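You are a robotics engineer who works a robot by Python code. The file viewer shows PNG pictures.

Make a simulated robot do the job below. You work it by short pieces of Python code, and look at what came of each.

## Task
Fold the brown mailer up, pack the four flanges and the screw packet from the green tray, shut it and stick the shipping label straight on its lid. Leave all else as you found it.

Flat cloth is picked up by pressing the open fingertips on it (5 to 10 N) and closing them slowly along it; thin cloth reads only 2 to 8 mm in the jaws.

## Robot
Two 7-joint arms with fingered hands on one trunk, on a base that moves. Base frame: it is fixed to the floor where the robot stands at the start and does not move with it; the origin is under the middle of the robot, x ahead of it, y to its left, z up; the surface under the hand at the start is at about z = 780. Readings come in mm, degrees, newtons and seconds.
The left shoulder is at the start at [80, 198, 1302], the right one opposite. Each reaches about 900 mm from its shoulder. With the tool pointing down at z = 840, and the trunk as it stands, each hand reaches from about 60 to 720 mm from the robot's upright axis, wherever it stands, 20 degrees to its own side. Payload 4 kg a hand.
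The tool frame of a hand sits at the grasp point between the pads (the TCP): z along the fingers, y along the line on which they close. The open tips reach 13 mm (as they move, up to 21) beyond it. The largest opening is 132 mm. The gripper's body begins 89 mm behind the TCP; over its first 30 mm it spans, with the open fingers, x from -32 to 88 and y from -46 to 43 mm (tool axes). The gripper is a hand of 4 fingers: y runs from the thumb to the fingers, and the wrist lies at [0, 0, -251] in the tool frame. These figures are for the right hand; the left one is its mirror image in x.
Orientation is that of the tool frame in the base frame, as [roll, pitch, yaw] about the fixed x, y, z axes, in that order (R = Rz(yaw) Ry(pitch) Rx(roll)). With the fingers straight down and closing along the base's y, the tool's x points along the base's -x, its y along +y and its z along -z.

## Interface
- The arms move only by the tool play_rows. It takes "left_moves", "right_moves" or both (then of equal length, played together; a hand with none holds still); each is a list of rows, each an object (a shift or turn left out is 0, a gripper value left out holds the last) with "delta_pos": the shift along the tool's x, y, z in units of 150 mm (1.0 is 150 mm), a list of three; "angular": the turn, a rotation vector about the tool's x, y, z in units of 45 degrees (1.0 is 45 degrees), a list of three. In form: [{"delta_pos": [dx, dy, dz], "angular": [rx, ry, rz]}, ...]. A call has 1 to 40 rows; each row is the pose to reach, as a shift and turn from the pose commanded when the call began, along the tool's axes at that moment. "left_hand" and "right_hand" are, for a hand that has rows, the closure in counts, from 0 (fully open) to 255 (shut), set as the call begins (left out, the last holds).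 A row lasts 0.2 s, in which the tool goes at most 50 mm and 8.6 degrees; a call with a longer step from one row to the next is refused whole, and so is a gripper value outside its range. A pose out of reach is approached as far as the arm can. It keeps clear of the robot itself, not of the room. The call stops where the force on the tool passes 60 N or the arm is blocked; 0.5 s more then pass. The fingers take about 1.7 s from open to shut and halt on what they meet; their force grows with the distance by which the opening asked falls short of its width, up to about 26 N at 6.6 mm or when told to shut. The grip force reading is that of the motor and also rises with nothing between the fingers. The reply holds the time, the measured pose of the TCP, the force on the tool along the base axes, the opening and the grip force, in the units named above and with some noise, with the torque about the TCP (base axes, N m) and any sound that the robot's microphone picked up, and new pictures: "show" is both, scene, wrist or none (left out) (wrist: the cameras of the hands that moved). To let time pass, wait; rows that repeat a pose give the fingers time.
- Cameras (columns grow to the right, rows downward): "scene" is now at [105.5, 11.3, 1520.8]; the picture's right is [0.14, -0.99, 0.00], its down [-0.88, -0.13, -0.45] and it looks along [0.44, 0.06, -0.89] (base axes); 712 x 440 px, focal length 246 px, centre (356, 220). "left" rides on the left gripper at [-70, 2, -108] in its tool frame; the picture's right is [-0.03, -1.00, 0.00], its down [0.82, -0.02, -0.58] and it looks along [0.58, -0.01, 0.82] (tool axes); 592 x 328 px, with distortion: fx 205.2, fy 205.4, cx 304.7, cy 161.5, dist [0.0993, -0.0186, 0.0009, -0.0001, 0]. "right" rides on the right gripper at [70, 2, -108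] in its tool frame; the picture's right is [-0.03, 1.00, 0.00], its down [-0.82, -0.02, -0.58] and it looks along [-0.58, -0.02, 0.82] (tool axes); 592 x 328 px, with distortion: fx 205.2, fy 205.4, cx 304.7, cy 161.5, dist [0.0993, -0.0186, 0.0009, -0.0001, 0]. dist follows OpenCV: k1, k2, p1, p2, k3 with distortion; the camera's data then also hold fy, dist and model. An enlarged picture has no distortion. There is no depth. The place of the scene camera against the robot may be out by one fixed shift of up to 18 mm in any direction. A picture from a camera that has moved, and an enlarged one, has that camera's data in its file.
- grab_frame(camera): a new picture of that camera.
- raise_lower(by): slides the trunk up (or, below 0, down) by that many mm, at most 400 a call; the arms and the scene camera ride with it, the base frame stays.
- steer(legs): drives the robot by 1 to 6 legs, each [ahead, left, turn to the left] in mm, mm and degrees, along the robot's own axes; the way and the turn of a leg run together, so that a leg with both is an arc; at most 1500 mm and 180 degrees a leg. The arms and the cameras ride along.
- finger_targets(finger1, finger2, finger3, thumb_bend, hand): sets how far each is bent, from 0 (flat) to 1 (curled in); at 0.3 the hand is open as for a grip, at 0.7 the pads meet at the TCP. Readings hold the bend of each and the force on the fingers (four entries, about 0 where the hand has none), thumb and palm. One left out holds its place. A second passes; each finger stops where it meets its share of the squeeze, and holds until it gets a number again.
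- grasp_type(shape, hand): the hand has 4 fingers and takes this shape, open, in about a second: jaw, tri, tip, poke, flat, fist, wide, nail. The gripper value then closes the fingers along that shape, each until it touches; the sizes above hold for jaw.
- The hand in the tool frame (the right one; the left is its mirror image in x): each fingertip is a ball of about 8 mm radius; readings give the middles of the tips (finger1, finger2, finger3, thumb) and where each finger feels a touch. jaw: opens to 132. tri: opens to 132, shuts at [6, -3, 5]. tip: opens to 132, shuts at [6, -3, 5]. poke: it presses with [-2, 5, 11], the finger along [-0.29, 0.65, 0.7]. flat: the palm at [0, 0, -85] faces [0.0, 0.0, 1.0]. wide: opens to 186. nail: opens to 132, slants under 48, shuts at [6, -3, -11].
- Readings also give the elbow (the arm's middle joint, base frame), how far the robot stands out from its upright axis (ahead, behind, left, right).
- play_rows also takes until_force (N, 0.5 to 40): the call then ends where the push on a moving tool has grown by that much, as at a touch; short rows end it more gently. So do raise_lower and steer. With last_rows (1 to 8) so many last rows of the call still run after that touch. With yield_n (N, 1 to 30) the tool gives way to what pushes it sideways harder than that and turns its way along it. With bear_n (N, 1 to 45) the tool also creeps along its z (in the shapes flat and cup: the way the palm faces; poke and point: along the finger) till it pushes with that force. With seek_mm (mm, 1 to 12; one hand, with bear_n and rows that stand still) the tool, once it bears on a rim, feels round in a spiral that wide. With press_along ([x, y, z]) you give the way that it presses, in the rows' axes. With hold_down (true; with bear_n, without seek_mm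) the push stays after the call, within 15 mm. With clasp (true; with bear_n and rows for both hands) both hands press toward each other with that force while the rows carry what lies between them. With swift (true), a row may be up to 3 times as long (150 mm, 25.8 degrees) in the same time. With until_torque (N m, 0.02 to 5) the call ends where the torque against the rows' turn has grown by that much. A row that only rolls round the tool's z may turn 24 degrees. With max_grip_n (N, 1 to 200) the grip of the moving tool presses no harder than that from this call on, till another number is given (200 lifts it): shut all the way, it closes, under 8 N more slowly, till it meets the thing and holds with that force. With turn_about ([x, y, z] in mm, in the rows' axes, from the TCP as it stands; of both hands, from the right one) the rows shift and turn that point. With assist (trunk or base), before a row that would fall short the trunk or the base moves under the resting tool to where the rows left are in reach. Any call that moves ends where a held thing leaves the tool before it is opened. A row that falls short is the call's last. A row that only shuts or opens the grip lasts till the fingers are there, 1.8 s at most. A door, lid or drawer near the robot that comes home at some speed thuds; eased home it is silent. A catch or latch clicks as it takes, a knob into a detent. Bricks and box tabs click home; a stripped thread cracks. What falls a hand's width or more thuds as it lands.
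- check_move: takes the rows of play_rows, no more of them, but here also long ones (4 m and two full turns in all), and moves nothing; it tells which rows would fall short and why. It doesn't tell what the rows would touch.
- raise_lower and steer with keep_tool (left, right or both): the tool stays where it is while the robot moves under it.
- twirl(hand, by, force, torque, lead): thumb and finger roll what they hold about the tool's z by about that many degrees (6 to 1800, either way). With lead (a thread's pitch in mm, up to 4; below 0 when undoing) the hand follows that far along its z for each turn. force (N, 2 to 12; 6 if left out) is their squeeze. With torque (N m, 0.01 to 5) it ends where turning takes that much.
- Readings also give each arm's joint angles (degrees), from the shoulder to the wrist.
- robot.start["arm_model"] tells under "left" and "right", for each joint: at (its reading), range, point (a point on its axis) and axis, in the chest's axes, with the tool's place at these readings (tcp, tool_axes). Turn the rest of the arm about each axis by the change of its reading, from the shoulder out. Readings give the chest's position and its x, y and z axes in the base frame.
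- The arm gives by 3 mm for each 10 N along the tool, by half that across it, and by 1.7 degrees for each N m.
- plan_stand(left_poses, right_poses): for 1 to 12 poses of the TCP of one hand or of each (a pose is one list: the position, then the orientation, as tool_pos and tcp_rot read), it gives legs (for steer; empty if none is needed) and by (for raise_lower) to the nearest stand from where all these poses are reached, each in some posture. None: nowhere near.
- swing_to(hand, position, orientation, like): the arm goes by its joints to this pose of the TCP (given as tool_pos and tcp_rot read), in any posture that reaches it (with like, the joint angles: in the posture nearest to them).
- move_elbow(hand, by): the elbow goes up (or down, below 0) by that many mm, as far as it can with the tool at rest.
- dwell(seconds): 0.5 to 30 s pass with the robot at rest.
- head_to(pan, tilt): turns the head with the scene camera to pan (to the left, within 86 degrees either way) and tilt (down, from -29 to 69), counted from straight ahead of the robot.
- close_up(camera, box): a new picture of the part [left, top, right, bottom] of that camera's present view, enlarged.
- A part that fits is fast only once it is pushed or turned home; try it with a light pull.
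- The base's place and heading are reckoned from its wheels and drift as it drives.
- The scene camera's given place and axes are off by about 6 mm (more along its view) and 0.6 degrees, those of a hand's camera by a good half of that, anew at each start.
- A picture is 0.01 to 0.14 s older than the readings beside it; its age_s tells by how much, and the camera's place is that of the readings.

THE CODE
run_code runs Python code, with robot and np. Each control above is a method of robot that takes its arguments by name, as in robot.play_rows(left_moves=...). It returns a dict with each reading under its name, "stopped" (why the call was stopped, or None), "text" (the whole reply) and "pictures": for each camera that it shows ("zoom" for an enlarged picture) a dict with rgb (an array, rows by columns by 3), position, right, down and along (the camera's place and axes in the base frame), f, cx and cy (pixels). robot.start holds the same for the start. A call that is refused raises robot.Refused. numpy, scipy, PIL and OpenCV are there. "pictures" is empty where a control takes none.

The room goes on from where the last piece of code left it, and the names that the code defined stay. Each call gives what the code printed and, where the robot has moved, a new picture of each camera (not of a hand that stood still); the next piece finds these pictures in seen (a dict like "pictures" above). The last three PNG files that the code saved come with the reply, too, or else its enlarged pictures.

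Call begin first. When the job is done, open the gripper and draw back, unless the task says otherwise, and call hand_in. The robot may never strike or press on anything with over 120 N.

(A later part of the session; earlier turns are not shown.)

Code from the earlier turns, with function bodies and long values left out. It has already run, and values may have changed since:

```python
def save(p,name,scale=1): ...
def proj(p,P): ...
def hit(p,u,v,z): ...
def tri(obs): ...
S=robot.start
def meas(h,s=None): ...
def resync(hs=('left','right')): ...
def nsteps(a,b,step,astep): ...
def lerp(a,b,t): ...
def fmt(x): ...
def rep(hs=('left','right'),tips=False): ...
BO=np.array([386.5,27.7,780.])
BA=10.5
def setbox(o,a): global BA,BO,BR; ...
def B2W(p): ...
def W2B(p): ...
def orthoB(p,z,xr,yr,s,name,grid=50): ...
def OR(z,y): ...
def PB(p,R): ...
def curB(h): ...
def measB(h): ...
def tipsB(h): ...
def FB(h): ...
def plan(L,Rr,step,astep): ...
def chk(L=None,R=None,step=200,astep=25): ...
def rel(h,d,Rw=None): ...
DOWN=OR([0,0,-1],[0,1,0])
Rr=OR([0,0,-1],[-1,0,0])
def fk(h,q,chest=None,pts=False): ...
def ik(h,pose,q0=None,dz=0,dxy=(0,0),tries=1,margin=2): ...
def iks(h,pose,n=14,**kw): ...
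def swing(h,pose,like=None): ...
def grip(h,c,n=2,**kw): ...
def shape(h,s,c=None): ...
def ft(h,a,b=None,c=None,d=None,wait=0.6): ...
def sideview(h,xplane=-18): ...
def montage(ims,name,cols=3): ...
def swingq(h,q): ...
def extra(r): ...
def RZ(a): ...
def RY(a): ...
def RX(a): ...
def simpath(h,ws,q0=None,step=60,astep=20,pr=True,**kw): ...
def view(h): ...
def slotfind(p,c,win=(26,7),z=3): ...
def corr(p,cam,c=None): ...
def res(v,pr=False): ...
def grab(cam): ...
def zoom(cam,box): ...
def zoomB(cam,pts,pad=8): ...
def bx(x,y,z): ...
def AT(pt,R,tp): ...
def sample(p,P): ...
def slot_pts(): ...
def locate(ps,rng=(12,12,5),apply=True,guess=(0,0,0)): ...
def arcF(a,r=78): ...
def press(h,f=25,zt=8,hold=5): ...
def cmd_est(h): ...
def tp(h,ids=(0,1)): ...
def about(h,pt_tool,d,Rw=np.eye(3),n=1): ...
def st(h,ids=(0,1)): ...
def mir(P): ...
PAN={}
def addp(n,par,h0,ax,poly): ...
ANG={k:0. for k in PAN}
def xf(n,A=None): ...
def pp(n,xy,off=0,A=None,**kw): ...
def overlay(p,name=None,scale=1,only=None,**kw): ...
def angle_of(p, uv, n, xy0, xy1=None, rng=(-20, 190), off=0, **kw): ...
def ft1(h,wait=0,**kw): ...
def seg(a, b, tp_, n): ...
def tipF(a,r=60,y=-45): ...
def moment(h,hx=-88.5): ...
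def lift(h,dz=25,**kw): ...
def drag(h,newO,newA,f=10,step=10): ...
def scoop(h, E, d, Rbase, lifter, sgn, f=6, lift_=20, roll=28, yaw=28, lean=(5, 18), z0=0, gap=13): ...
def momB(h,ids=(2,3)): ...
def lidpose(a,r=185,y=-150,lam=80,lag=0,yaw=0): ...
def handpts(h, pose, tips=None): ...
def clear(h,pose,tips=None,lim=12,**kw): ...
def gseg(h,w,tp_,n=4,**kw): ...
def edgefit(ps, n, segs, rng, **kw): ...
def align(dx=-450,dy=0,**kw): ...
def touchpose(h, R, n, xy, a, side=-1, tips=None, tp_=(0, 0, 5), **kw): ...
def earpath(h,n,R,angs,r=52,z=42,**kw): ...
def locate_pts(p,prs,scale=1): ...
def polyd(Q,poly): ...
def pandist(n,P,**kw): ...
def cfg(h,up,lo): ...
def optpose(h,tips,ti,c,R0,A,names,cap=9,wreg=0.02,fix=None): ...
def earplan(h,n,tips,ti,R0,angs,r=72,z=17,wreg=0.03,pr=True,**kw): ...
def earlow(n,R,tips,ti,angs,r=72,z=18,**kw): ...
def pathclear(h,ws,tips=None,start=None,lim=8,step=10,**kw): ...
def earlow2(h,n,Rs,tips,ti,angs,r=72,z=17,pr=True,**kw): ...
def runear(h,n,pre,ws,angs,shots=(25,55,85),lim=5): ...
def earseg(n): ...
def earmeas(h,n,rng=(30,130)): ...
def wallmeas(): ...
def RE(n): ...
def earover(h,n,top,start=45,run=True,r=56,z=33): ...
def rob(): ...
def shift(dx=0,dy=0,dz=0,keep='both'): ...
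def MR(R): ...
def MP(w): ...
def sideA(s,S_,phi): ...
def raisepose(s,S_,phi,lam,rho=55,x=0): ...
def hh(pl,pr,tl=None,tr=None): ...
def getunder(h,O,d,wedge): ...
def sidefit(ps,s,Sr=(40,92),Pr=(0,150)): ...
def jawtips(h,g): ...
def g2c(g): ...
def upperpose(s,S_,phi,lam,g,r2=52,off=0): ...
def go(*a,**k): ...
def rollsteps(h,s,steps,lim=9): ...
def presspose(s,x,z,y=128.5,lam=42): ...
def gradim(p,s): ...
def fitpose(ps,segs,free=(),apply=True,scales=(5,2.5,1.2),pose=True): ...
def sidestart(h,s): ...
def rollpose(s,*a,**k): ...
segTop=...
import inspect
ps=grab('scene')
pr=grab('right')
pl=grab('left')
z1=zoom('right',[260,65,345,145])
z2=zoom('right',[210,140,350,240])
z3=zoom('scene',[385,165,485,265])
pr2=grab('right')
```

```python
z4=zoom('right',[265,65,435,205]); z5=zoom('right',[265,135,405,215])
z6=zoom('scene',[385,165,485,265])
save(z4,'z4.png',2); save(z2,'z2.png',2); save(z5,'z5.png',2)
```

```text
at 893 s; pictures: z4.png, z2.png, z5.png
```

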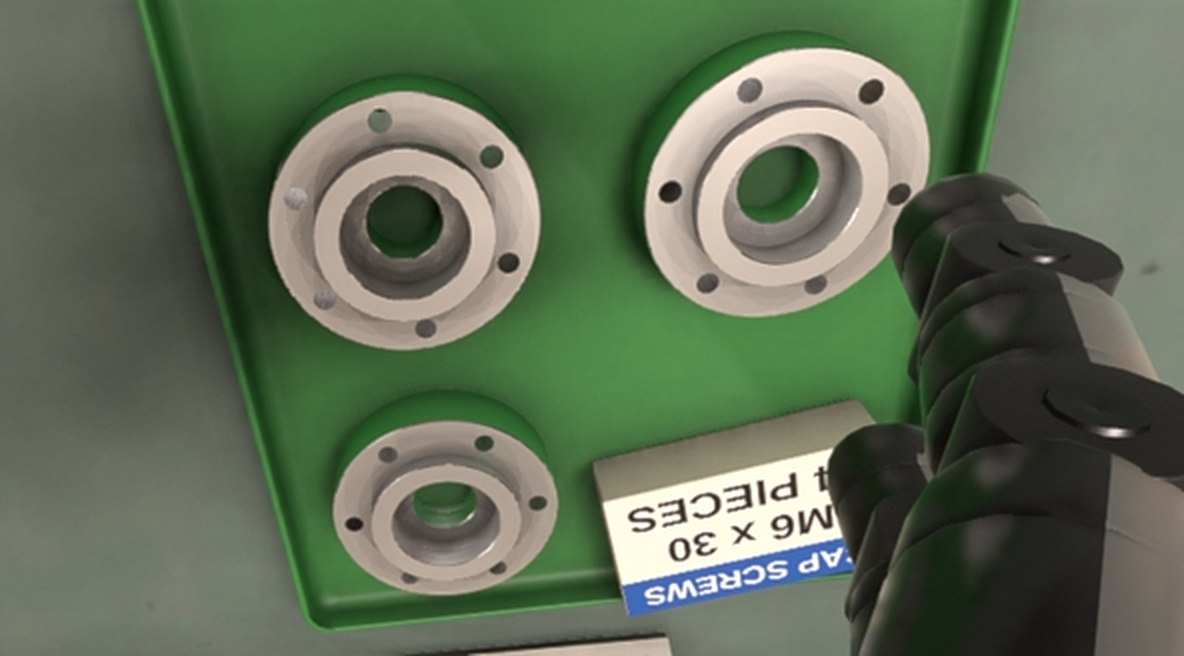

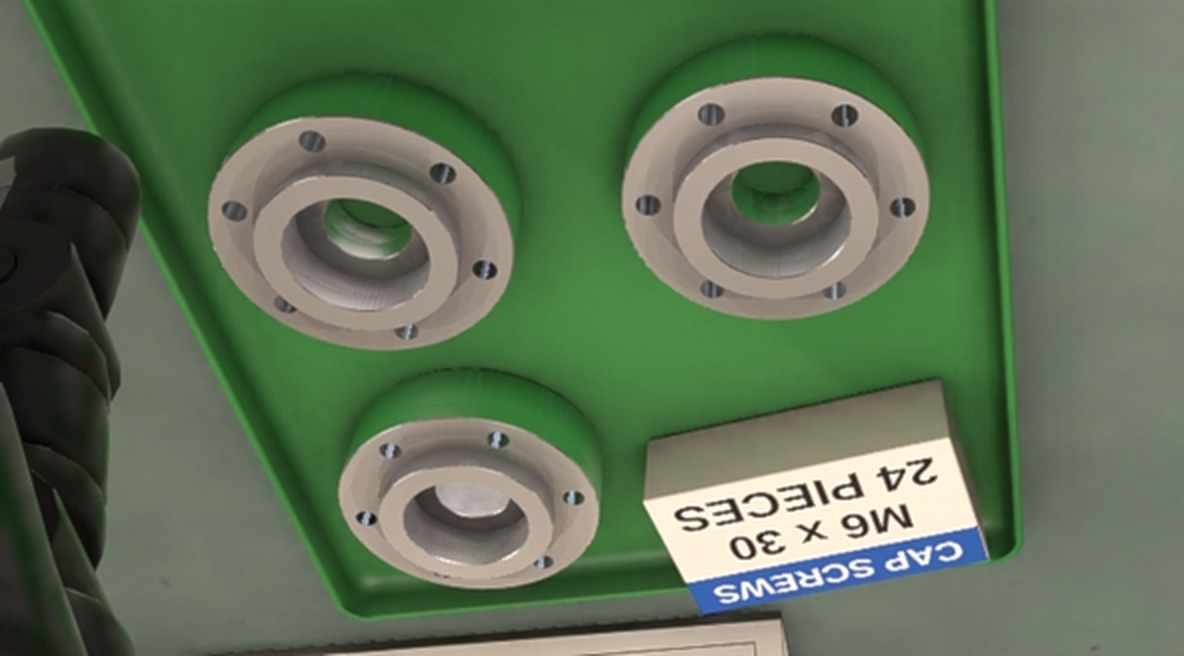

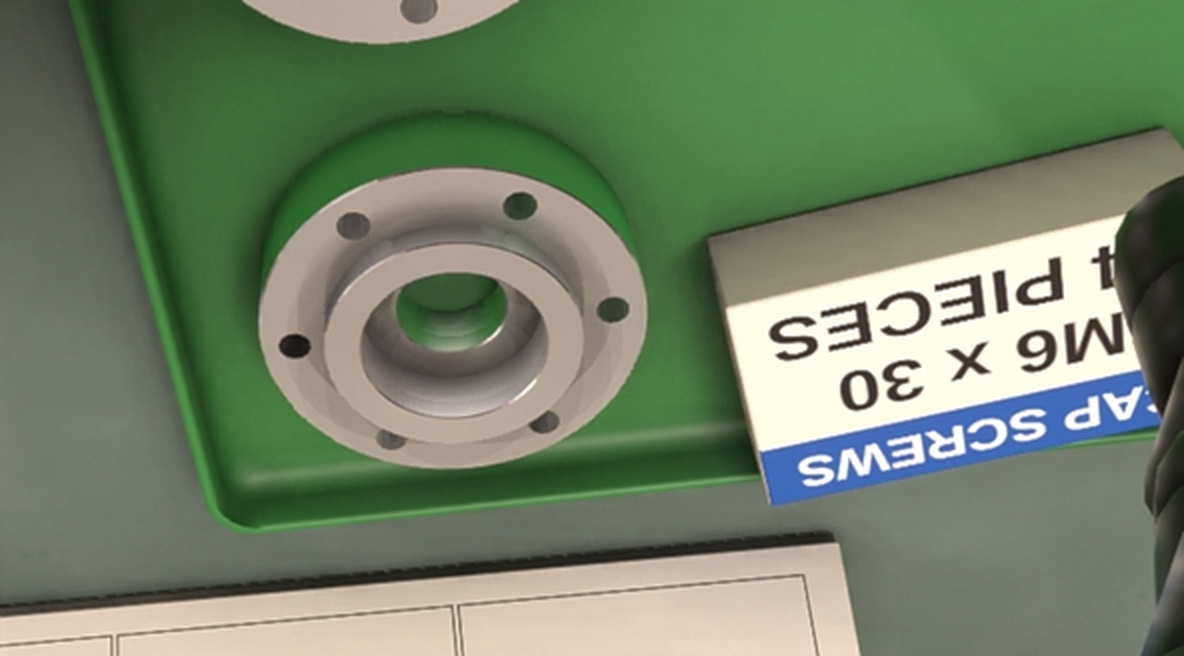

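```python
def T2(a,b,pa=z2,pb=z4):
    r=tri([(pa,a[0]/2-0.25,a[1]/2-0.25),(pb,b[0]/2-0.25,b[1]/2-0.25)])
    return r
r=T2((710,114),(749,90)); print(r)
def TB(a,b,pa=z2,pb=z4):
    r=T2(a,b,pa,pb)
    P=r[0] if isinstance(r,tuple) else r
    return W2B(np.array(P))
F2=[((710,114),(749,90)),((844,115),(871,91)),((902,207),(899,194)),((834,291),(815,285)),((711,289),(707,284)),((647,205),(669,191))]
F3=[((311,141),(379,121)),((442,173),(491,156)),((484,269),(508,263)),((406,331),(425,328)),((284,304),(323,299)),((234,210),(295,197))]
F4=[((389,451),(387,455)),((497,440),(484,443)),((573,497),(537,503)),((542,562),(497,569)),((366,518),(353,524))]
for F in (F2,F3,F4):
    P=np.array([TB(a,b) for a,b in F]); print(P.round(1)); 
    A=np.c_[2*P[:,0],2*P[:,1],np.ones(len(P))]; s=np.linalg.lstsq(A,P[:,0]**2+P[:,1]**2,rcond=None)[0]
    print('centre',s[:2].round(1),'r',np.sqrt(s[2]+s[0]**2+s[1]**2).round(1),'z',P[:,2].mean().round(1))
print('packet')
for a,b in [((643,501),(603,501)),((704,614),(629,615)),((648,440),(594,462)),((940,379),(856,400))]:
    print(TB(a,b).round(1))
print('card corner',TB((779,617),(668,638)).round(1))
```

```text
(array([ 532.9, -447.5,  803.9]), [0.1301071799545342, 0.1301071799545912])
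[[ 109.2 -506.2   23.9]
 [ 110.  -474.9   24. ]
 [ 137.5 -460.1   24. ]
 [ 164.5 -476.3   23.7]
 [ 163.4 -507.8   23.8]
 [ 135.6 -522.6   23.8]]
centre [ 136.8 -491.3] r 31.4 z 23.9
[[ 115.4 -601.1   23.5]
 [ 125.1 -571.4   23.6]
 [ 156.1 -565.3   23.1]
 [ 176.6 -588.7   23.2]
 [ 166.2 -618.4   23.7]
 [ 135.6 -624.3   23.3]]
centre [ 145.9 -594.8] r 31.2 z 23.4
[[ 222.6 -600.9   22.9]
 [ 218.1 -569.7   23.5]
 [ 243.8 -550.8   22.4]
 [ 273.2 -562.9   22.4]
 [ 252.2 -613.    21.9]]
centre [ 247.6 -581.8] r 31.6 z 22.6
packet
[ 239.4 -529.9   27.7]
[ 292.8 -514.5   26.9]
[ 238.9 -529.4    5.6]
[ 216.7 -443.5    3.8]
card corner [ 327.  -490.6    4.6]
at 893 s; pictures: none, as the robot has not moved
```

```python
def HB(p,u,v,z,s=1): return W2B(hit(p,(u+0.5)/s-0.5,(v+0.5)/s-0.5,780+z))
def circ(P):
    P=np.array(P); A=np.c_[2*P[:,0],2*P[:,1],np.ones(len(P))]; s=np.linalg.lstsq(A,P[:,0]**2+P[:,1]**2,rcond=None)[0]
    return s[:2].round(1),np.sqrt(s[2]+s[0]**2+s[1]**2).round(1)
print('F1 holes',circ([HB(z1,u,v,23.7) for u,v in [(250,74),(354,87),(390,179),(330,250),(237,240),(194,156)]]))
print('F1 rim',circ([HB(z1,u,v,23.7) for u,v in [(293,42),(411,160),(293,274),(174,160)]]))
print('F2 rim',circ([HB(z2,u,v,23.7,2) for u,v in [(777,77),(930,200),(775,321),(622,200)]]))
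# hub top
print('hub', TB((775,138),(790,107)).round(1))
for zz in (30,32,34,36):
    print(zz,circ([HB(z2,u,v,zz,2) for u,v in [(777,138),(879,218),(775,299),(673,218)]]), circ([HB(z1,u,v,zz) for u,v in [(293,94),(373,172),(293,248),(213,172)]]))
print('packet top',[HB(z2,u,v,27.3,2).round(1) for u,v in [(643,501),(704,614),(989,560),(950,434)]])
print('tray corner',TB((1015,560),(0,0)) if False else '', TB((350,617),(318,629)).round(1))
for uv in [(668,102),(326,155),(690,449),(488,467)]:
    print([HB(pr,uv[0],uv[1],zz,2).round(0) for zz in (12,)])
orthoB(pr,23.7,(-50,350),(-700,-400),2.5,'o1.png')
```

```text
F1 holes (array([  28.9, -499.1]), np.float64(31.2))
F1 rim (array([  28.8, -499.1]), np.float64(37.5))
F2 rim (array([ 137.2, -490.9]), np.float64(37.7))
hub [ 115.7 -492.4   22.1]
30 (array([ 136.9, -491. ]), np.float64(24.8)) (array([  29. , -498.9]), np.float64(24.8))
32 (array([ 135.3, -491. ]), np.float64(24.6)) (array([  28.3, -498.9]), np.float64(24.6))
34 (array([ 133.7, -491.1]), np.float64(24.4)) (array([  27.5, -498.8]), np.float64(24.4))
36 (array([ 132.1, -491.1]), np.float64(24.2)) (array([  26.8, -498.8]), np.float64(24.2))
packet top [array([ 240.3, -529.8,   27.3]), array([ 293. , -514.2,   27.3]), array([ 268.8, -428.3,   27.3]), array([ 214.4, -443.5,   27.3])]
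tray corner  [ 306.7 -628.8   17. ]
[array([ -32., -460.,   12.])]
[array([  -4., -669.,   12.])]
[array([ 286., -417.,   12.])]
[array([ 310., -629.,   12.])]
at 893 s; pictures: o1.png
```

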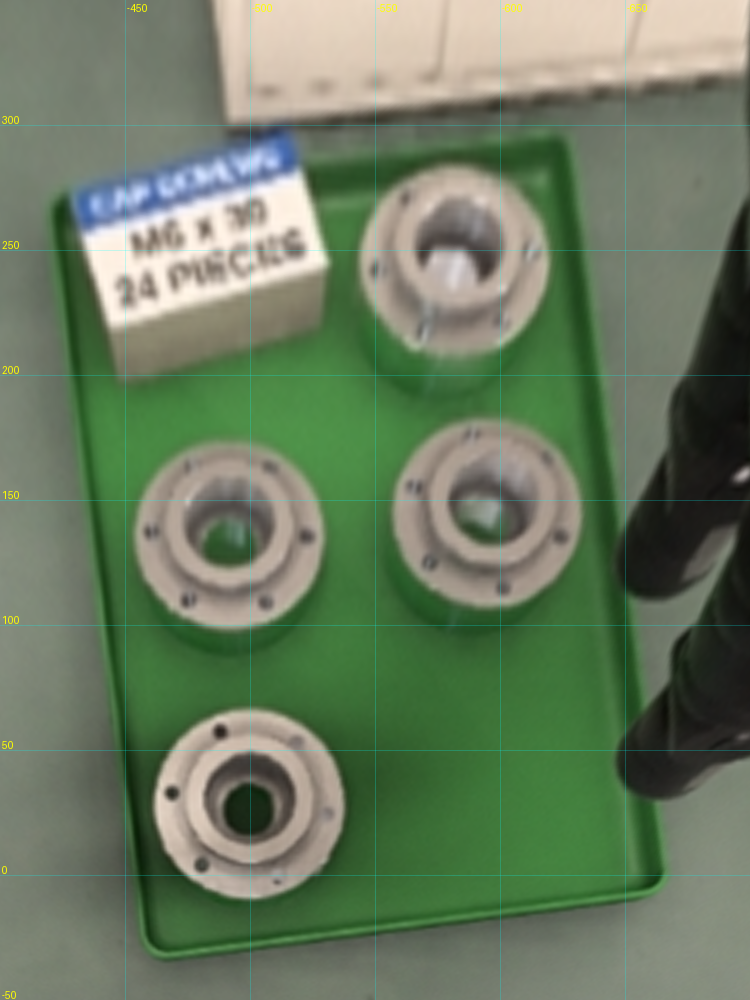

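```python
FL=[np.array([28.9,-499.1]),np.array([136.9,-491.1]),np.array([145.9,-594.8]),np.array([247.6,-581.8])]
PK=np.array([254.1,-479.0])
print(PAN['wL'])
print(PAN['tuck'])
print(ANG)
for g in (60,72,84,92,100,112):
    print(g,g2c(g),np.round(jawtips('right',g),1).tolist() if not isinstance(jawtips('right',g),dict) else jawtips('right',g))
print(Rr)
```

```text
('lid', array([  0., 122.,   0.]), array([1., 0., 0.]), array([[169. , 122. ,   0. ],
       [171. , 134. ,   0. ],
       [180. , 149. ,   0. ],
       [197. , 165. ,   0. ],
       [220. , 180. ,   0. ],
       [242. , 190.5,   0. ],
       [309.5, 190.5,   0. ],
       [333. , 122. ,   0. ]]))
('lid', array([340.,   0.,   0.]), array([ 0., -1.,  0.]), array([[ 340. , -117.5,    0. ],
       [ 392. , -117.5,    0. ],
       [ 406. , -112. ,    0. ],
       [ 412. ,  -97. ,    0. ],
       [ 412. ,   97. ,    0. ],
       [ 406. ,  112. ,    0. ],
       [ 392. ,  117.5,    0. ],
       [ 340. ,  117.5,    0. ]]))
{'floor': 0.0, 'F': np.float64(84.55659192696677), 'B': np.float64(85.75962494241548), 'lid': 0, 'tuck': 0.0, 'eBL': 90, 'eFL': 90, 'SL': 90, 'TL': 90, 'IL': 90, 'wL': 0.0, 'eBR': 90, 'eFR': 90, 'SR': 90, 'TR': 90, 'IR': 90, 'wR': 0.0}
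60 171 [[18.0, 30.0, 5.0], [-18.0, 30.0, 5.0], [-18.0, -30.0, 5.0], [18.0, -30.0, 5.0]]
72 148 [[18.0, 36.0, 5.0], [-18.0, 36.0, 5.0], [-18.0, -36.0, 5.0], [18.0, -36.0, 5.0]]
84 124 [[18.0, 42.0, 5.0], [-18.0, 42.0, 5.0], [-18.0, -42.0, 5.0], [18.0, -42.0, 5.0]]
92 109 [[18.0, 46.0, 5.0], [-18.0, 46.0, 5.0], [-18.0, -46.0, 5.0], [18.0, -46.0, 5.0]]
100 94 [[18.0, 50.0, 5.0], [-18.0, 50.0, 5.0], [-18.0, -50.0, 5.0], [18.0, -50.0, 5.0]]
112 70 [[18.0, 56.0, 5.0], [-18.0, 56.0, 5.0], [-18.0, -56.0, 5.0], [18.0, -56.0, 5.0]]
[[-0. -1.  0.]
 [-1.  0.  0.]
 [-0.  0. -1.]]
at 893 s; pictures: none, as the robot has not moved
```

```python
hp=handpts('right',(np.zeros(3),np.eye(3)),jawtips('right',92))
print(type(hp), len(hp))
try:
    P=np.array([np.r_[a,b] for a,b in hp]) if isinstance(hp,list) else np.c_[hp[0],hp[1]]
except Exception as e:
    print(e); P=np.array(hp)
print(P.shape); m=(P[:,0]>10)&(P[:,0]<25)&(P[:,1]>0)&(P[:,2]>-100); print(P[m].round(0)[:30])
for nm,p,R in [('F1',(29,-499,20),RZ(7)@Rr),('F2',(137,-491,20),RZ(7)@Rr),('F3',(146,-595,20),RZ(-45)@Rr),('F4',(248,-582,20),RZ(45)@Rr),('PK',(254,-479,20),RZ(16)@Rr),
               ('F4h',(248,-582,130),RZ(45)@Rr),('D1',(28,76,20),Rr),('D1h',(28,76,125),Rr),('D2',(28,0,125),Rr),('D4',(28,-76,125),Rr),('D3',(-19,38,125),DOWN),('P',(-20,-50,125),DOWN)]:
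    r=ik('right',(np.array(p,float),R)); print(nm, np.round(r[0],0) if isinstance(r,tuple) else r, r[1:] if isinstance(r,tuple) else '')
print(S['right'] if 'right' in S else S.keys())
```

```text
<class 'tuple'> 2
(68, 4)
[[ 18.  46.   5.   8.]
 [ 18.  50.  -1.   8.]
 [ 18.  53.  -6.   8.]
 [ 18.  57. -12.   8.]
 [ 18.  57. -20.   8.]
 [ 18.  57. -29.   8.]
 [ 18.  57. -38.   8.]
 [ 18.  58. -47.   8.]
 [ 18.  52. -56.   8.]
 [ 18.  47. -65.   8.]
 [ 18.  41. -74.   8.]
 [ 18.  36. -83.   8.]]
F1 0.0 (array([  15.7,  -18.1,   43.5,   77.5,   46.4, -129.1, -154.6]),)
F2 0.0 (array([  11.5,    7.4,   31.5,   60. ,   42.4, -122.7, -154.4]),)
F3 0.0 (array([  23.2,   13.4,   37.8,   41.3,   37.1, -113.1, -119.4]),)
F4 98.0 (array([  12.7,   48.4,  -12.1,   59.2,   33.8, -120.8, -170. ]),)
PK 2.0 (array([   8.2,   53.6,  -12.1,   43.9,   31.8, -102.8, -170. ]),)
F4h 51.0 (array([  17.4,   53.1,  -12.1,   69.9,   61.1, -149.6, -170. ]),)
D1 4.0 (array([ -52.9,   66.1,  -12.1,   18.8,   24.6,  -85.2, -100.7]),)
D1h 0.0 (array([ -53. ,   46.6,   21.8,   25.5,   38.2, -115.2,  -87.1]),)
D2 0.0 (array([ -48.3,   22.6,   43.6,   36.5,   46.2, -128.8,  -83.8]),)
D4 0.0 (array([ -42.5,    5.7,   55.4,   46.7,   52.3, -137.7,  -83.5]),)
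D3 0.0 (array([ -54.7,   21.7,   52.1,   24.8,   42.1, -122.2,    8.6]),)
P 0.0 (array([ -48.8,   -2.1,   71.8,   33.4,   46.7, -129.5,    7.2]),)
dict_keys(['stopped', 'text', 'time', 'left_tool_pos', 'left_tcp_rot', 'left_ft_force', 'left_wrist_torque', 'left_grip_width', 'left_finger_force', 'left_shape', 'left_bend', 'left_finger forces', 'left_fingertips', 'left_joint angles', 'left_elbow', 'right_tool_pos', 'right_tcp_rot', 'right_ft_force', 'right_wrist_torque', 'right_grip_width', 'right_finger_force', 'right_shape', 'right_bend', 'right_finger forces', 'right_fingertips', 'right_joint angles', 'right_elbow', 'trunk travel left (down, up)', 'robot x, y, heading', 'stands out', 'chest position', 'chest axes', 'head pan, tilt', 'pictures', 'arm_model', 'left_mean force', 'right_mean force', "right joints allow a turn about the tool's z of", 'right_touch', 'stopped in row 13 (right hand)', 'right hand out of reach, approached as far as the arm can', 'stops so far', 'stopped (right hand)', "left joints allow a turn about the tool's z of", 'stopped in row 5 (left hand)', 'left_still pressing with', 'left_touch', 'stopped in row 7 (right hand)', 'stopped in row 2 (left hand)', 'stopped in row 8 (right hand)', 'stopped in row 10 (right hand)', 'stopped in row 6 (left hand)', 'stopped in row 11 (right hand)', 'stopped in row 11 (left hand)', 'stopped in row 7 (left hand)', 'cut short', 'stopped in row 9 (left hand)', 'stopped in row 2 (right hand)', 'right_still pressing with', 'stopped in row 3 (left hand)', 'stopped in row 14 (right hand)', 'heard', 'stopped in row 3 (right hand)', 'stopped in row 16 (right hand)', 'stopped in row 4 (right hand)'])
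at 893 s; pictures: none, as the robot has not moved
```

```python
pl=grab('left'); ps=grab('scene')
print(BO,BA)
print(fitpose([pl],segTop,apply=False))
print(fitpose([ps],segTop,apply=False))
overlay(pl,'ov1.png',2); overlay(ps,'ov2.png',2)
pos,R=meas('left')
def toolhit(p,u,v,h,xp):
    pos,R=meas(h); A=hit(p,u,v,0.); C=np.array(p['position']); d=A-C
    Ct=R.T@(C-pos); dt=R.T@d; t=(xp-Ct[0])/dt[0]; return (Ct+t*dt).round(1)
for uv in [(410,240),(823,255),(290,328),(252,335),(470,245),(770,252)]:
    print(uv,toolhit(pl,uv[0]/2,uv[1]/2,'left',-27), toolhit(pl,uv[0]/2,uv[1]/2,'left',-18))
print([ (R.T@(np.array(t)-pos)).round(1) for t in S['left_fingertips']], S['left_bend'])
```

```text
[364.8  42.3 780. ] 6.770121918811269
fit [-0.7  2.5  0.3] {} 12.58
None
fit [-0.3  1.3  0.5] {} 12.57
None
(410, 240) [-27.   51.4 -16.5] [-18.   61.    3.1]
(823, 255) [-27.  -45.  -20.2] [-18.  -55.9  -1.4]
(290, 328) [-27.   56.7 -51.7] [-18.   67.4 -39.6]
(252, 335) [-27.   61.  -53.7] [-18.   72.6 -42. ]
(470, 245) [-27.   37.3 -18.2] [-18.   43.9   1.1]
(770, 252) [-27.  -33.4 -18.8] [-18.  -41.8   0.3]
[array([168.1, 334.8, 977.7]), array([172.6, 299.1, 977.4]), array([258.1, 308.6, 976.3]), array([252.5, 346.5, 977.4])] [0.49, 0.49, 0.49, 0.49]
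at 893 s; pictures: ov1.png, ov2.png
```

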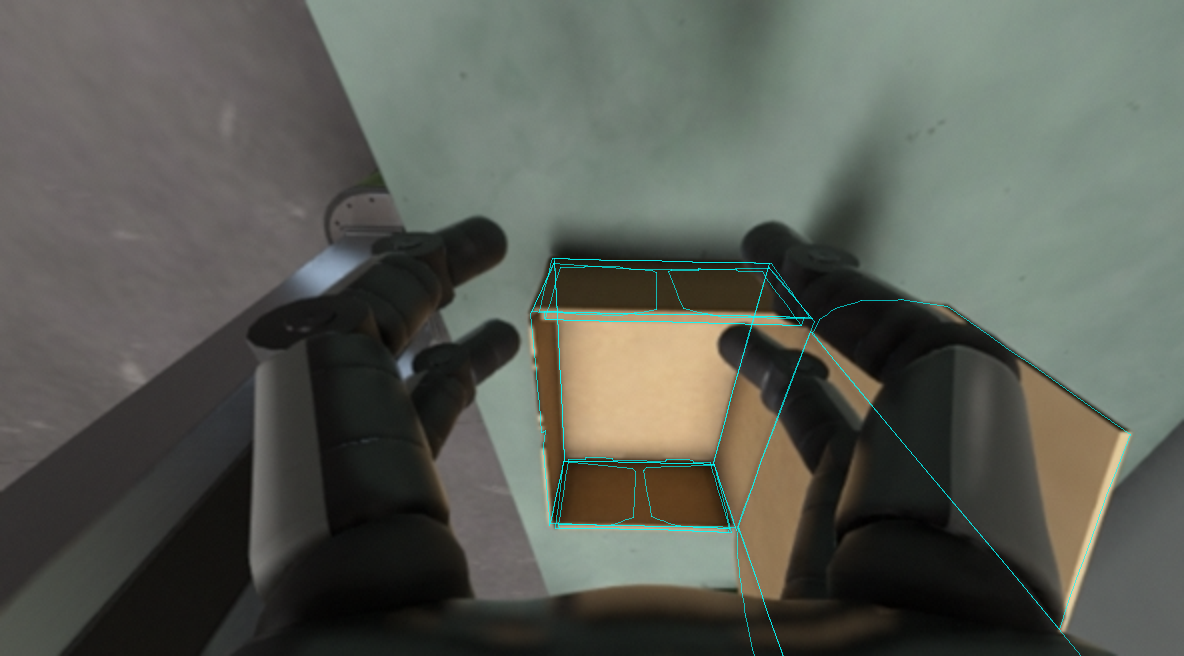

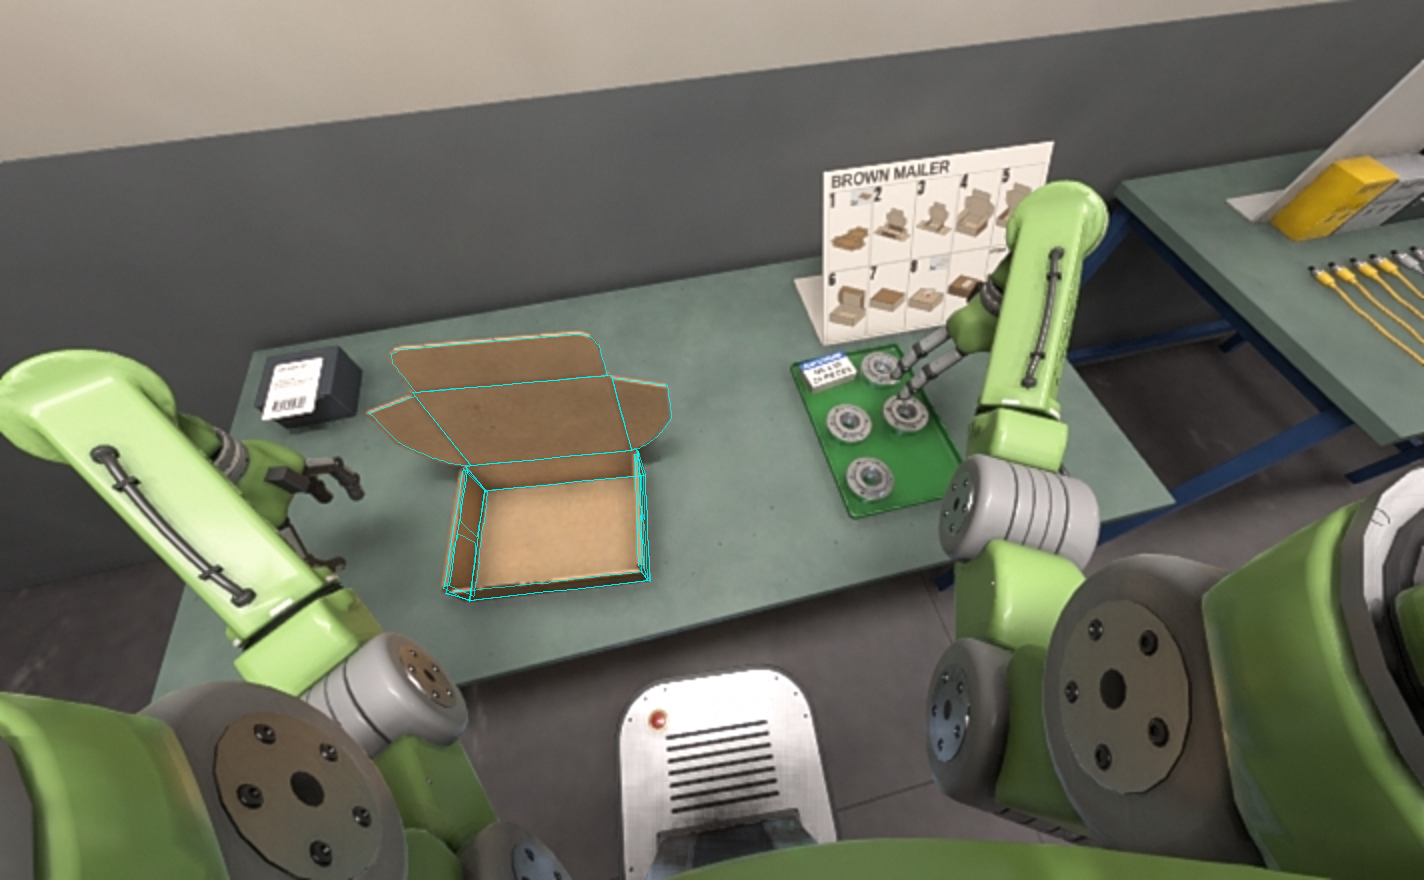

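```python
FLw=[B2W(np.r_[c,0.]) for c in FL]; PKw=B2W(np.r_[PK,0.]); PKa=16.5+BA; TRa=7.0+BA
fitpose([pl,ps],segTop,apply=True); resync()
print(BO,BA, S['stands out'], rob())
def V(*a): return np.array(a,float)
def above(c,z,R): return (V(c[0],c[1],z),R)
c=W2B(FLw[0]); R1=RZ(TRa-BA)@Rr; ax=RZ(TRa-BA)@V(1,0,0)
tgt=c+3*ax
print(tgt)
simpath('right',[above(tgt,110,R1),above(tgt,23,R1),above(tgt,125,R1),(V(0,-300,125),Rr),(V(17,76,125),Rr),(V(17,76,23),Rr)])
go(R=[above(tgt,110,R1)],rh=101)
go(R=[above(tgt,48,R1)])
print(tipsB('right'))
```

```text
fit [-0.5  2.1  0.3] {} 25.07
[364.   44.4 780. ] 7.09219287689225 [561.0, 275.0, 519.0, 482.0] ([-402.6, -216.3], np.float64(1.1), 1314)
[  29.6 -501.     0. ]
   right [29.6, -501.0, 110.0] err 0.0 [  16.  -19.   54.   81.   68. -157. -133.]
   right [29.6, -501.0, 23.0] err 0.0 [  16.  -13.   34.   84.   49. -134. -151.]
   right [29.6, -501.0, 125.0] err 0.0 [  16.  -23.   64.   75.   67. -156. -134.]
   right [0.0, -300.0, 125.0] err 0.0 [ -18.  -33.   73.   73.   61. -149.  -99.]
   right [17.0, 76.0, 125.0] err 0.0 [ -54.   44.   25.   26.   39. -116.  -86.]
   right [17.0, 76.0, 23.0] err 0.6 [-54.  66. -12.  19.  25. -87. -99.]
right: box [30.2, -500.8, 110.8] F [-0.6, -1.0, -0.2] z [-0.0, 0.0, -1.0] y [-0.99, -0.11, 0.0] w 78.0 ff [0.0, 0.0, 0.0, 0.0, 0.0, 0.0]
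right: box [29.9, -501.5, 48.2] F [0.6, -0.6, 0.0] z [-0.01, 0.0, -1.0] y [-0.99, -0.11, 0.01] w 78.1 ff [0.0, 0.0, 0.0, 0.0, 0.1, 0.1]
[[ -15.5 -525.1   43.2]
 [ -18.6 -489.1   42.9]
 [  76.  -477.7   42.9]
 [  79.6 -513.9   42.4]]
at 898 s; pictures: scene, right
```

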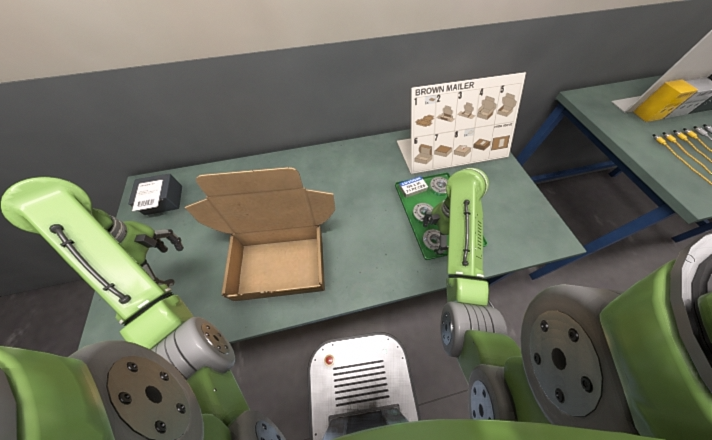

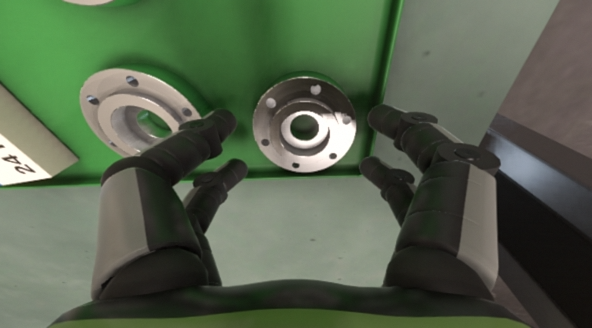

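```python
import cv2
from PIL import Image
def drawc(p,cs,name,scale=2,z=23.5,r=37.5,extra=()):
    im=cv2.resize(np.ascontiguousarray(p['rgb']),None,fx=scale,fy=scale,interpolation=cv2.INTER_CUBIC)
    t=np.linspace(0,2*np.pi,73)
    def pl_(P,col):
        uv=np.array([np.array(proj(p,B2W(q)))[:2] for q in P]); uv=((uv+0.5)*scale-0.5)
        cv2.polylines(im,[np.round(uv*16).astype(np.int32)],False,col,1,cv2.LINE_AA,4)
    for c in cs:
        pl_([V(c[0]+r*np.cos(a),c[1]+r*np.sin(a),z) for a in t],(255,0,0))
        pl_([V(c[0]+25*np.cos(a),c[1]+25*np.sin(a),z+6.5) for a in t],(0,0,255))
    for P in extra: pl_(P,(255,255,0))
    Image.fromarray(im).save(name)
zz=zoom('right',[220,50,400,200]); drawc(zz,[W2B(w) for w in FLw],'c1.png')
```

```text
at 898 s; pictures: c1.png
```

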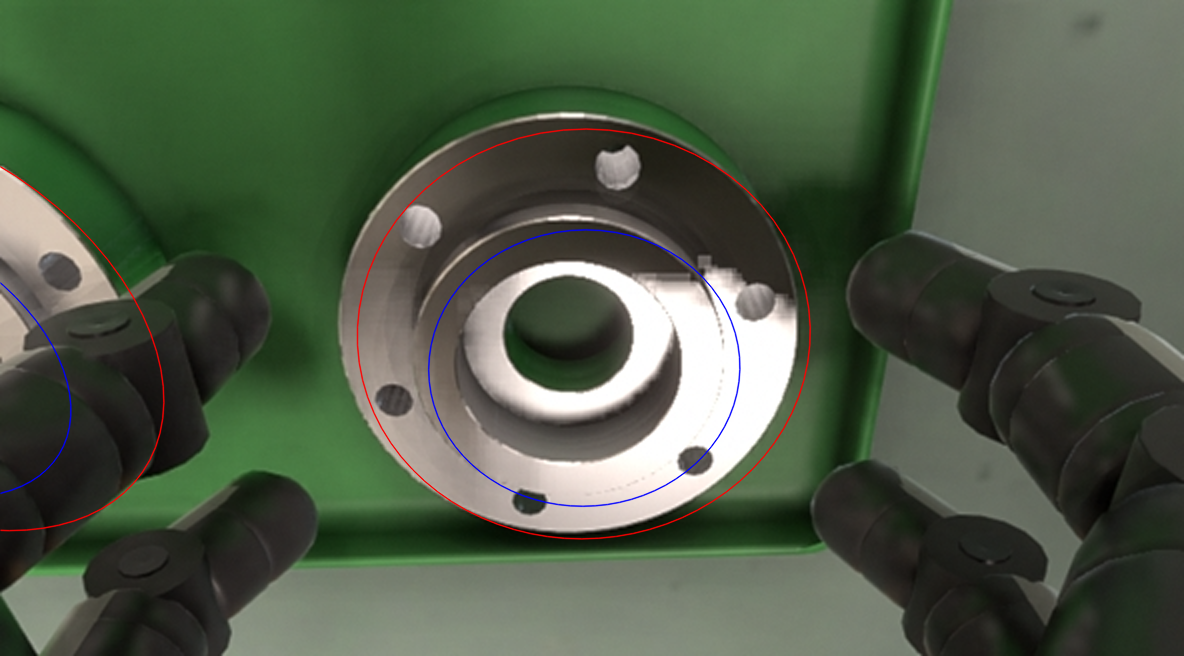

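```python
c,r=circ([HB(zz,u,v,23.5,2) for u,v in [(617,167),(755,301),(695,460),(529,501),(393,400),(421,227)]]); print(c,r)
print('rim',[HB(zz,u,v,16,2).round(1) for u,v in [(915,220),(870,450)]])
tgt=np.r_[c,0]+2.5*ax
go(R=[above(tgt,45,R1)],quiet=True)
r=go(R=[above(tgt,22,R1)],step=8,until_force=4)
print(tipsB('right'))
```

```text
[  29.2 -502.8] 31.2
rim [array([ -24.5, -527.5,   16. ]), array([ -29.4, -483.9,   16. ])]
right: box [31.8, -502.0, 21.5] F [0.4, 0.1, 0.9] z [-0.0, 0.0, -1.0] y [-0.99, -0.11, 0.0] w 78.1 ff [0.1, 0.0, 0.0, 0.1, 0.0, 0.0]
[[ -13.6 -525.6   16.4]
 [ -16.7 -489.5   16.1]
 [  77.8 -478.1   16.3]
 [  81.4 -514.4   15.8]]
at 900 s; pictures: scene, right
```

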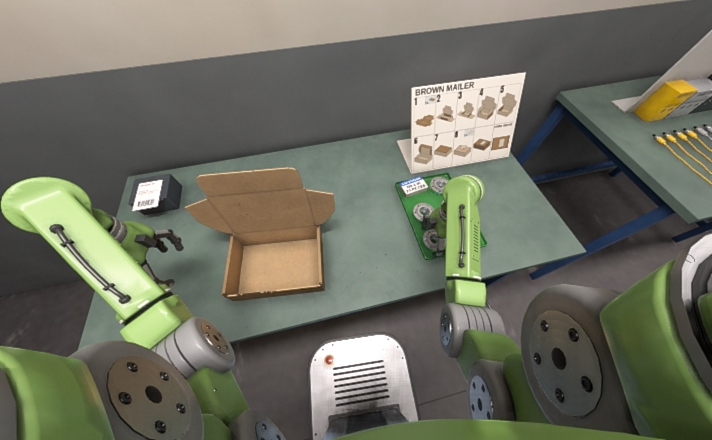

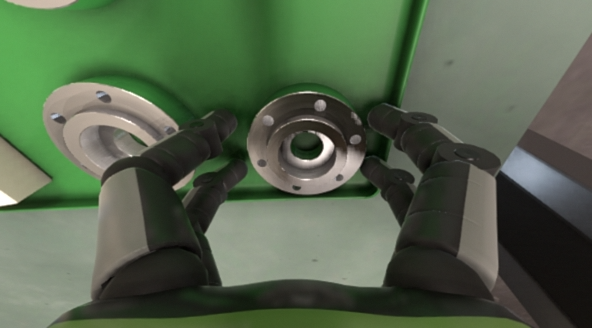

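```python
go(R=[above(np.r_[c,0]+1*ax,22,R1)],quiet=True)
grip('right',255,n=4); rep(('right',),tips=True)
go(R=[rel('right',V(0,0,25))],step=6,hold=3)
print(S.get('right_mean force'),S['right_grip_width'],S['right_finger forces'])
```

```text
right: box [30.0, -502.3, 21.2] F [-0.1, -1.0, -0.3] z [-0.0, -0.0, -1.0] y [-0.99, -0.11, 0.0] w 59.1 ff [23.3, 23.3, 22.3, 0.0, 23.2, 0.1]
   tips [[-5.3, -524.6, 16.3], [-11.1, -488.4, 16.4], [65.7, -480.2, 16.4], [68.3, -517.7, 15.5]] J [15.8, -16.2, 40.6, 78.6, 46.5, -129.4, -154.1] elb [-265.6, -425.1, 239.1]
right: box [30.6, -501.2, 47.5] F [-0.2, 0.9, -1.5] z [-0.0, -0.0, -1.0] y [-0.99, -0.11, 0.0] w 59.1 ff [23.4, 23.3, 22.3, 0.0, 23.1, 0.0]
[-0.12, 0.09, -2.07] 59.1 [23.4, 23.3, 22.3, 0.0, 23.1, 0.0]
at 904 s; pictures: scene, right
```

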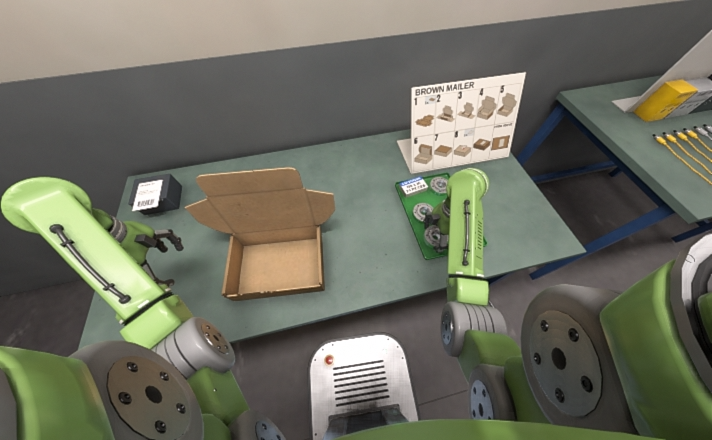

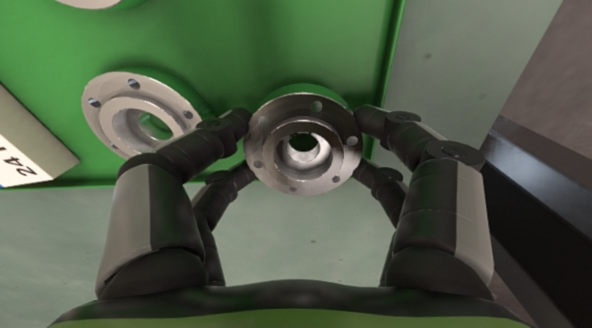

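```python
zz=zoom('right',[220,70,400,220]); p,R=measB('right'); drawc(zz,[p],'c1.png',z=p[2]+2.3)
```

```text
at 904 s; pictures: c1.png
```

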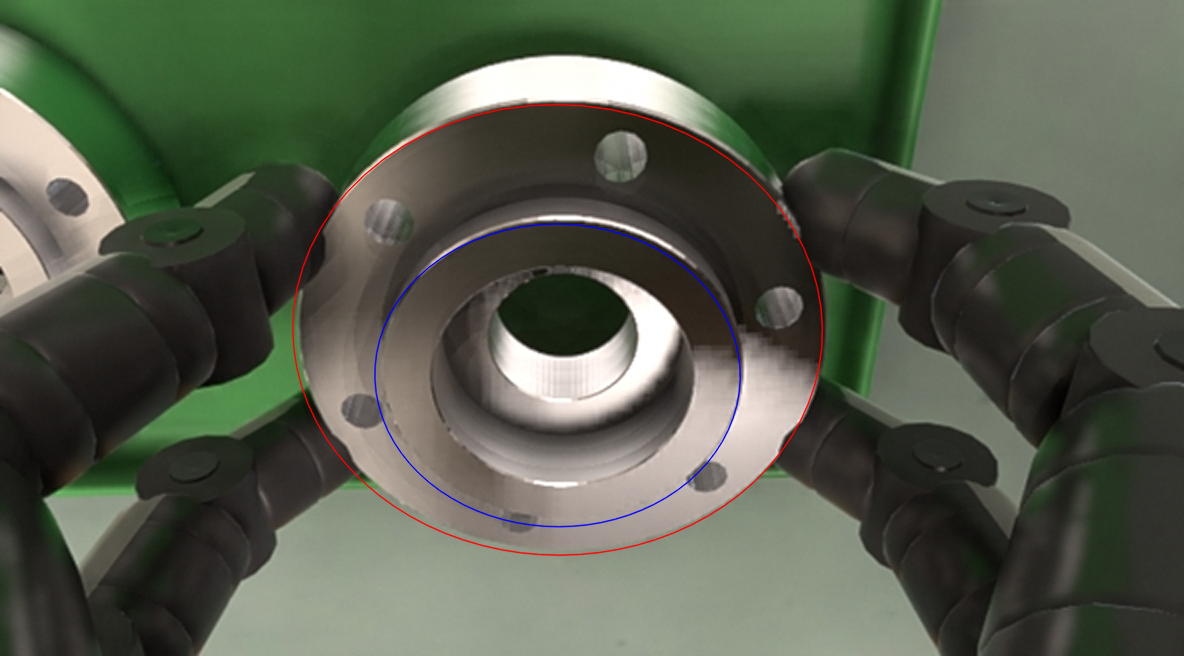

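```python
go(L=[(V(-41,300,190),curB('left')[1])],quiet=True)
p,R=curB('right')
go(R=[(V(p[0],p[1],125),R)],step=20,quiet=True)
ws=[(V(5,-300,125),Rr),(V(15,0,125),Rr),(V(17,75,125),Rr)]
chk(R=ws+[(V(17,75,21),Rr)])
go(R=ws,step=30)
print(S['right_joint angles'],rob())
```

```text
every row is in reach
right fingertips at the last pose, as now bent (base frame): [[339.0, 99.0, 797.0], [334.0, 135.0, 797.0], [410.0, 144.0, 796.0], [414.0, 107.0, 796.0]]
right: box [21.1, 75.8, 124.9] F [-0.3, 1.4, -1.8] z [-0.0, -0.0, -1.0] y [-1.0, 0.0, -0.0] w 59.2 ff [24.4, 24.2, 22.8, 0.0, 25.1, 0.1]
[-53.7, 42.9, 28.8, 21.3, 37.4, -113.6, -87.4] ([-402.6, -216.3], np.float64(1.1), 1319)
at 912 s; pictures: scene, right, left
```

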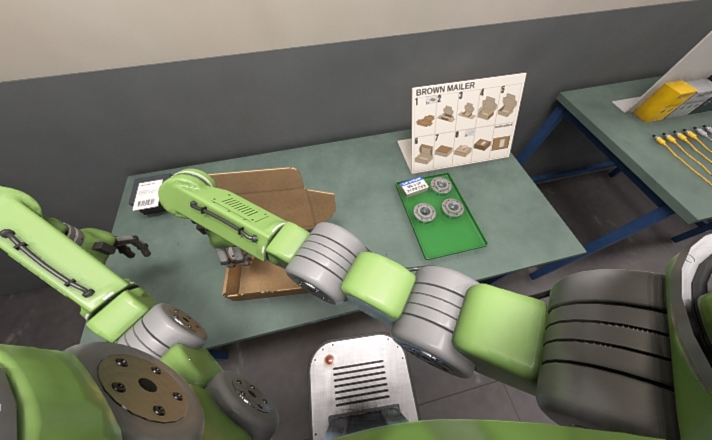

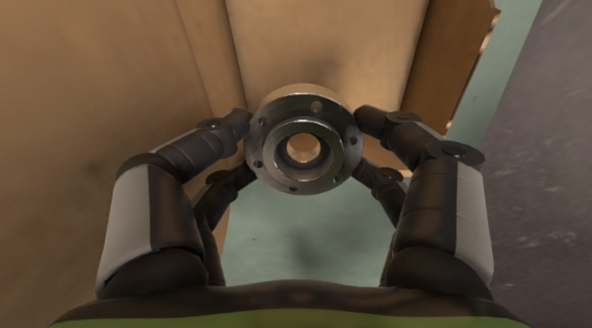

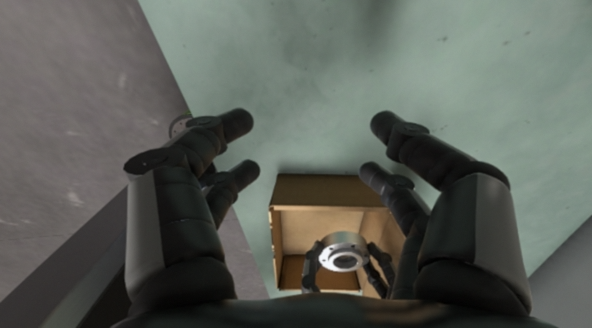

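```python
resync()
go(R=[(V(17,75,100),Rr)],step=15)
pr=grab('right'); overlay(pr,'ov1.png',2)
resync()
go(R=[(V(17,75,40),Rr)],step=15)
resync()
r=go(R=[(V(17,75,17),Rr)],step=4,until_force=3.5)
print(r['stopped'],S['right_joint angles'],rob())
```

```text
right: box [15.9, 74.1, 100.3] F [-0.3, 0.3, -1.6] z [-0.01, 0.0, -1.0] y [-1.0, 0.0, 0.01] w 59.2 ff [24.3, 24.4, 23.0, 0.0, 25.3, 0.1]
right: box [16.7, 75.9, 40.7] F [-0.8, -0.2, -1.7] z [0.0, -0.0, -1.0] y [-1.0, 0.0, -0.0] w 59.2 ff [24.3, 24.5, 23.1, 0.1, 25.4, 0.0]
  >> touch row 6 (
right: box [17.8, 73.8, 20.3] F [-0.2, -0.6, 0.2] z [-0.0, -0.0, -1.0] y [-1.0, -0.01, 0.0] w 59.2 ff [24.9, 24.7, 23.5, 0.0, 25.5, 0.1]
stopped in row 6 (right hand): the force on the tool changed by as much as was asked; the commanded pose now lies on the row's line, as far along as the tool got [-53.8, 60.5, -3.6, 16.9, 25.6, -87.7, -99.5] ([-402.6, -216.3], np.float64(1.1), 1317)
at 918 s; pictures: scene, right, ov1.png
```

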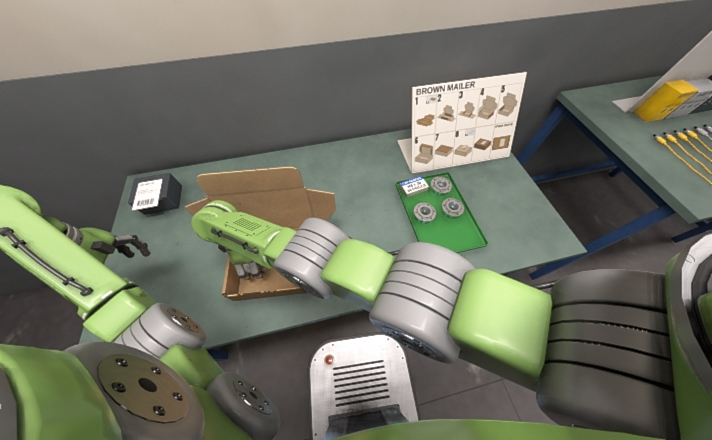

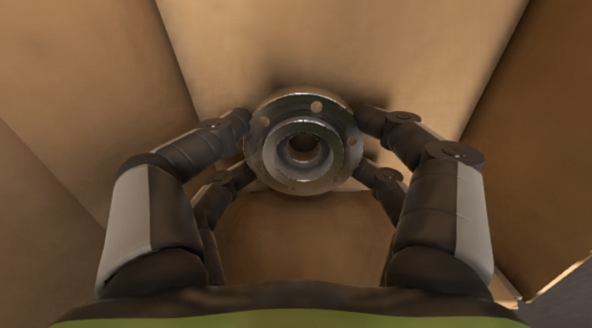

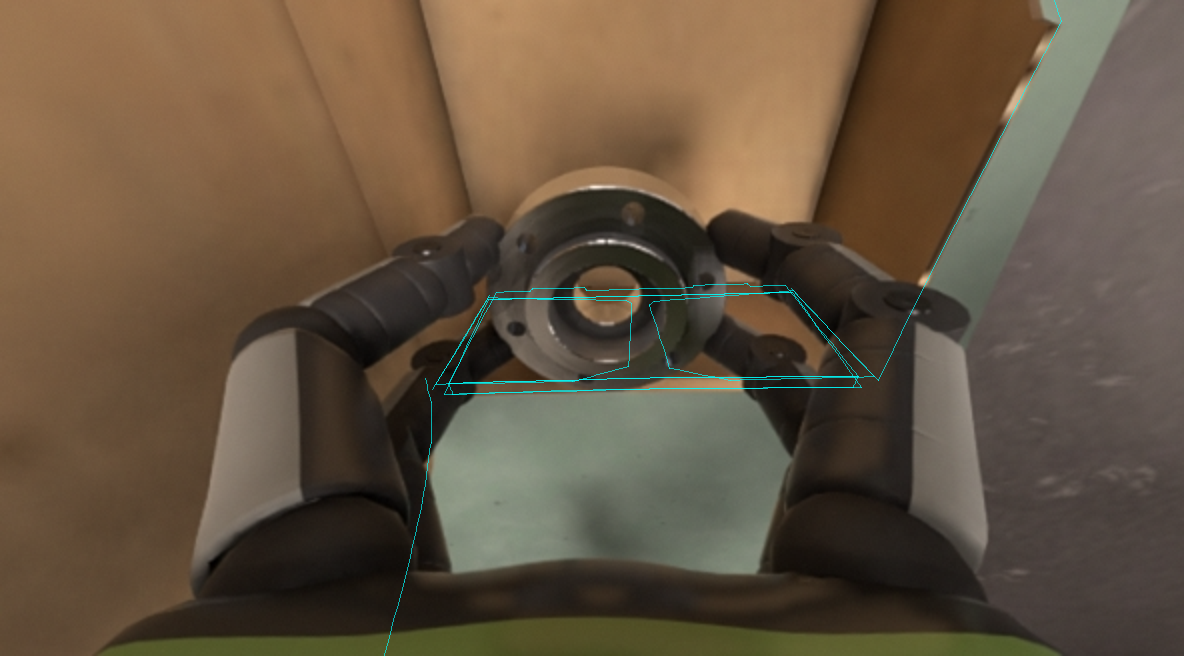

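```python
grip('right',112,n=3); rep(('right',))
resync()
go(R=[(V(15,73,125),Rr)],step=20)
pr=grab('right'); drawc(pr,[V(17.8,73.8)],'c0.png')
c=W2B(FLw[1])+V(2.5,-1.5,0)
go(R=[(V(10,-50,125),Rr),(V(5,-300,125),Rr),above(c,110,R1)],step=40,quiet=True)
resync()
go(R=[above(c,50,R1)],step=20,rh=95)
zz=zoom('right',[220,50,400,200]); drawc(zz,[c],'c1.png')
```

```text
right: box [18.0, 73.8, 20.5] F [-0.0, 0.5, 0.3] z [0.0, -0.0, -1.0] y [-1.0, -0.01, -0.0] w 73.9 ff [0.0, 0.0, 0.1, 0.0, 0.0, 0.1]
right: box [14.6, 73.5, 125.8] F [0.4, -0.5, 0.3] z [0.0, -0.0, -1.0] y [-1.0, -0.0, -0.0] w 73.9 ff [0.0, 0.0, 0.1, 0.0, 0.0, 0.0]
  (resync right 4.0 0.3 )
right: box [139.8, -494.7, 50.2] F [-0.1, 0.1, 0.1] z [0.0, 0.0, -1.0] y [-0.99, -0.11, -0.0] w 81.4 ff [0.0, 0.0, 0.0, 0.0, 0.0, 0.1]
at 928 s; pictures: scene, right, c0.png, c1.png
```

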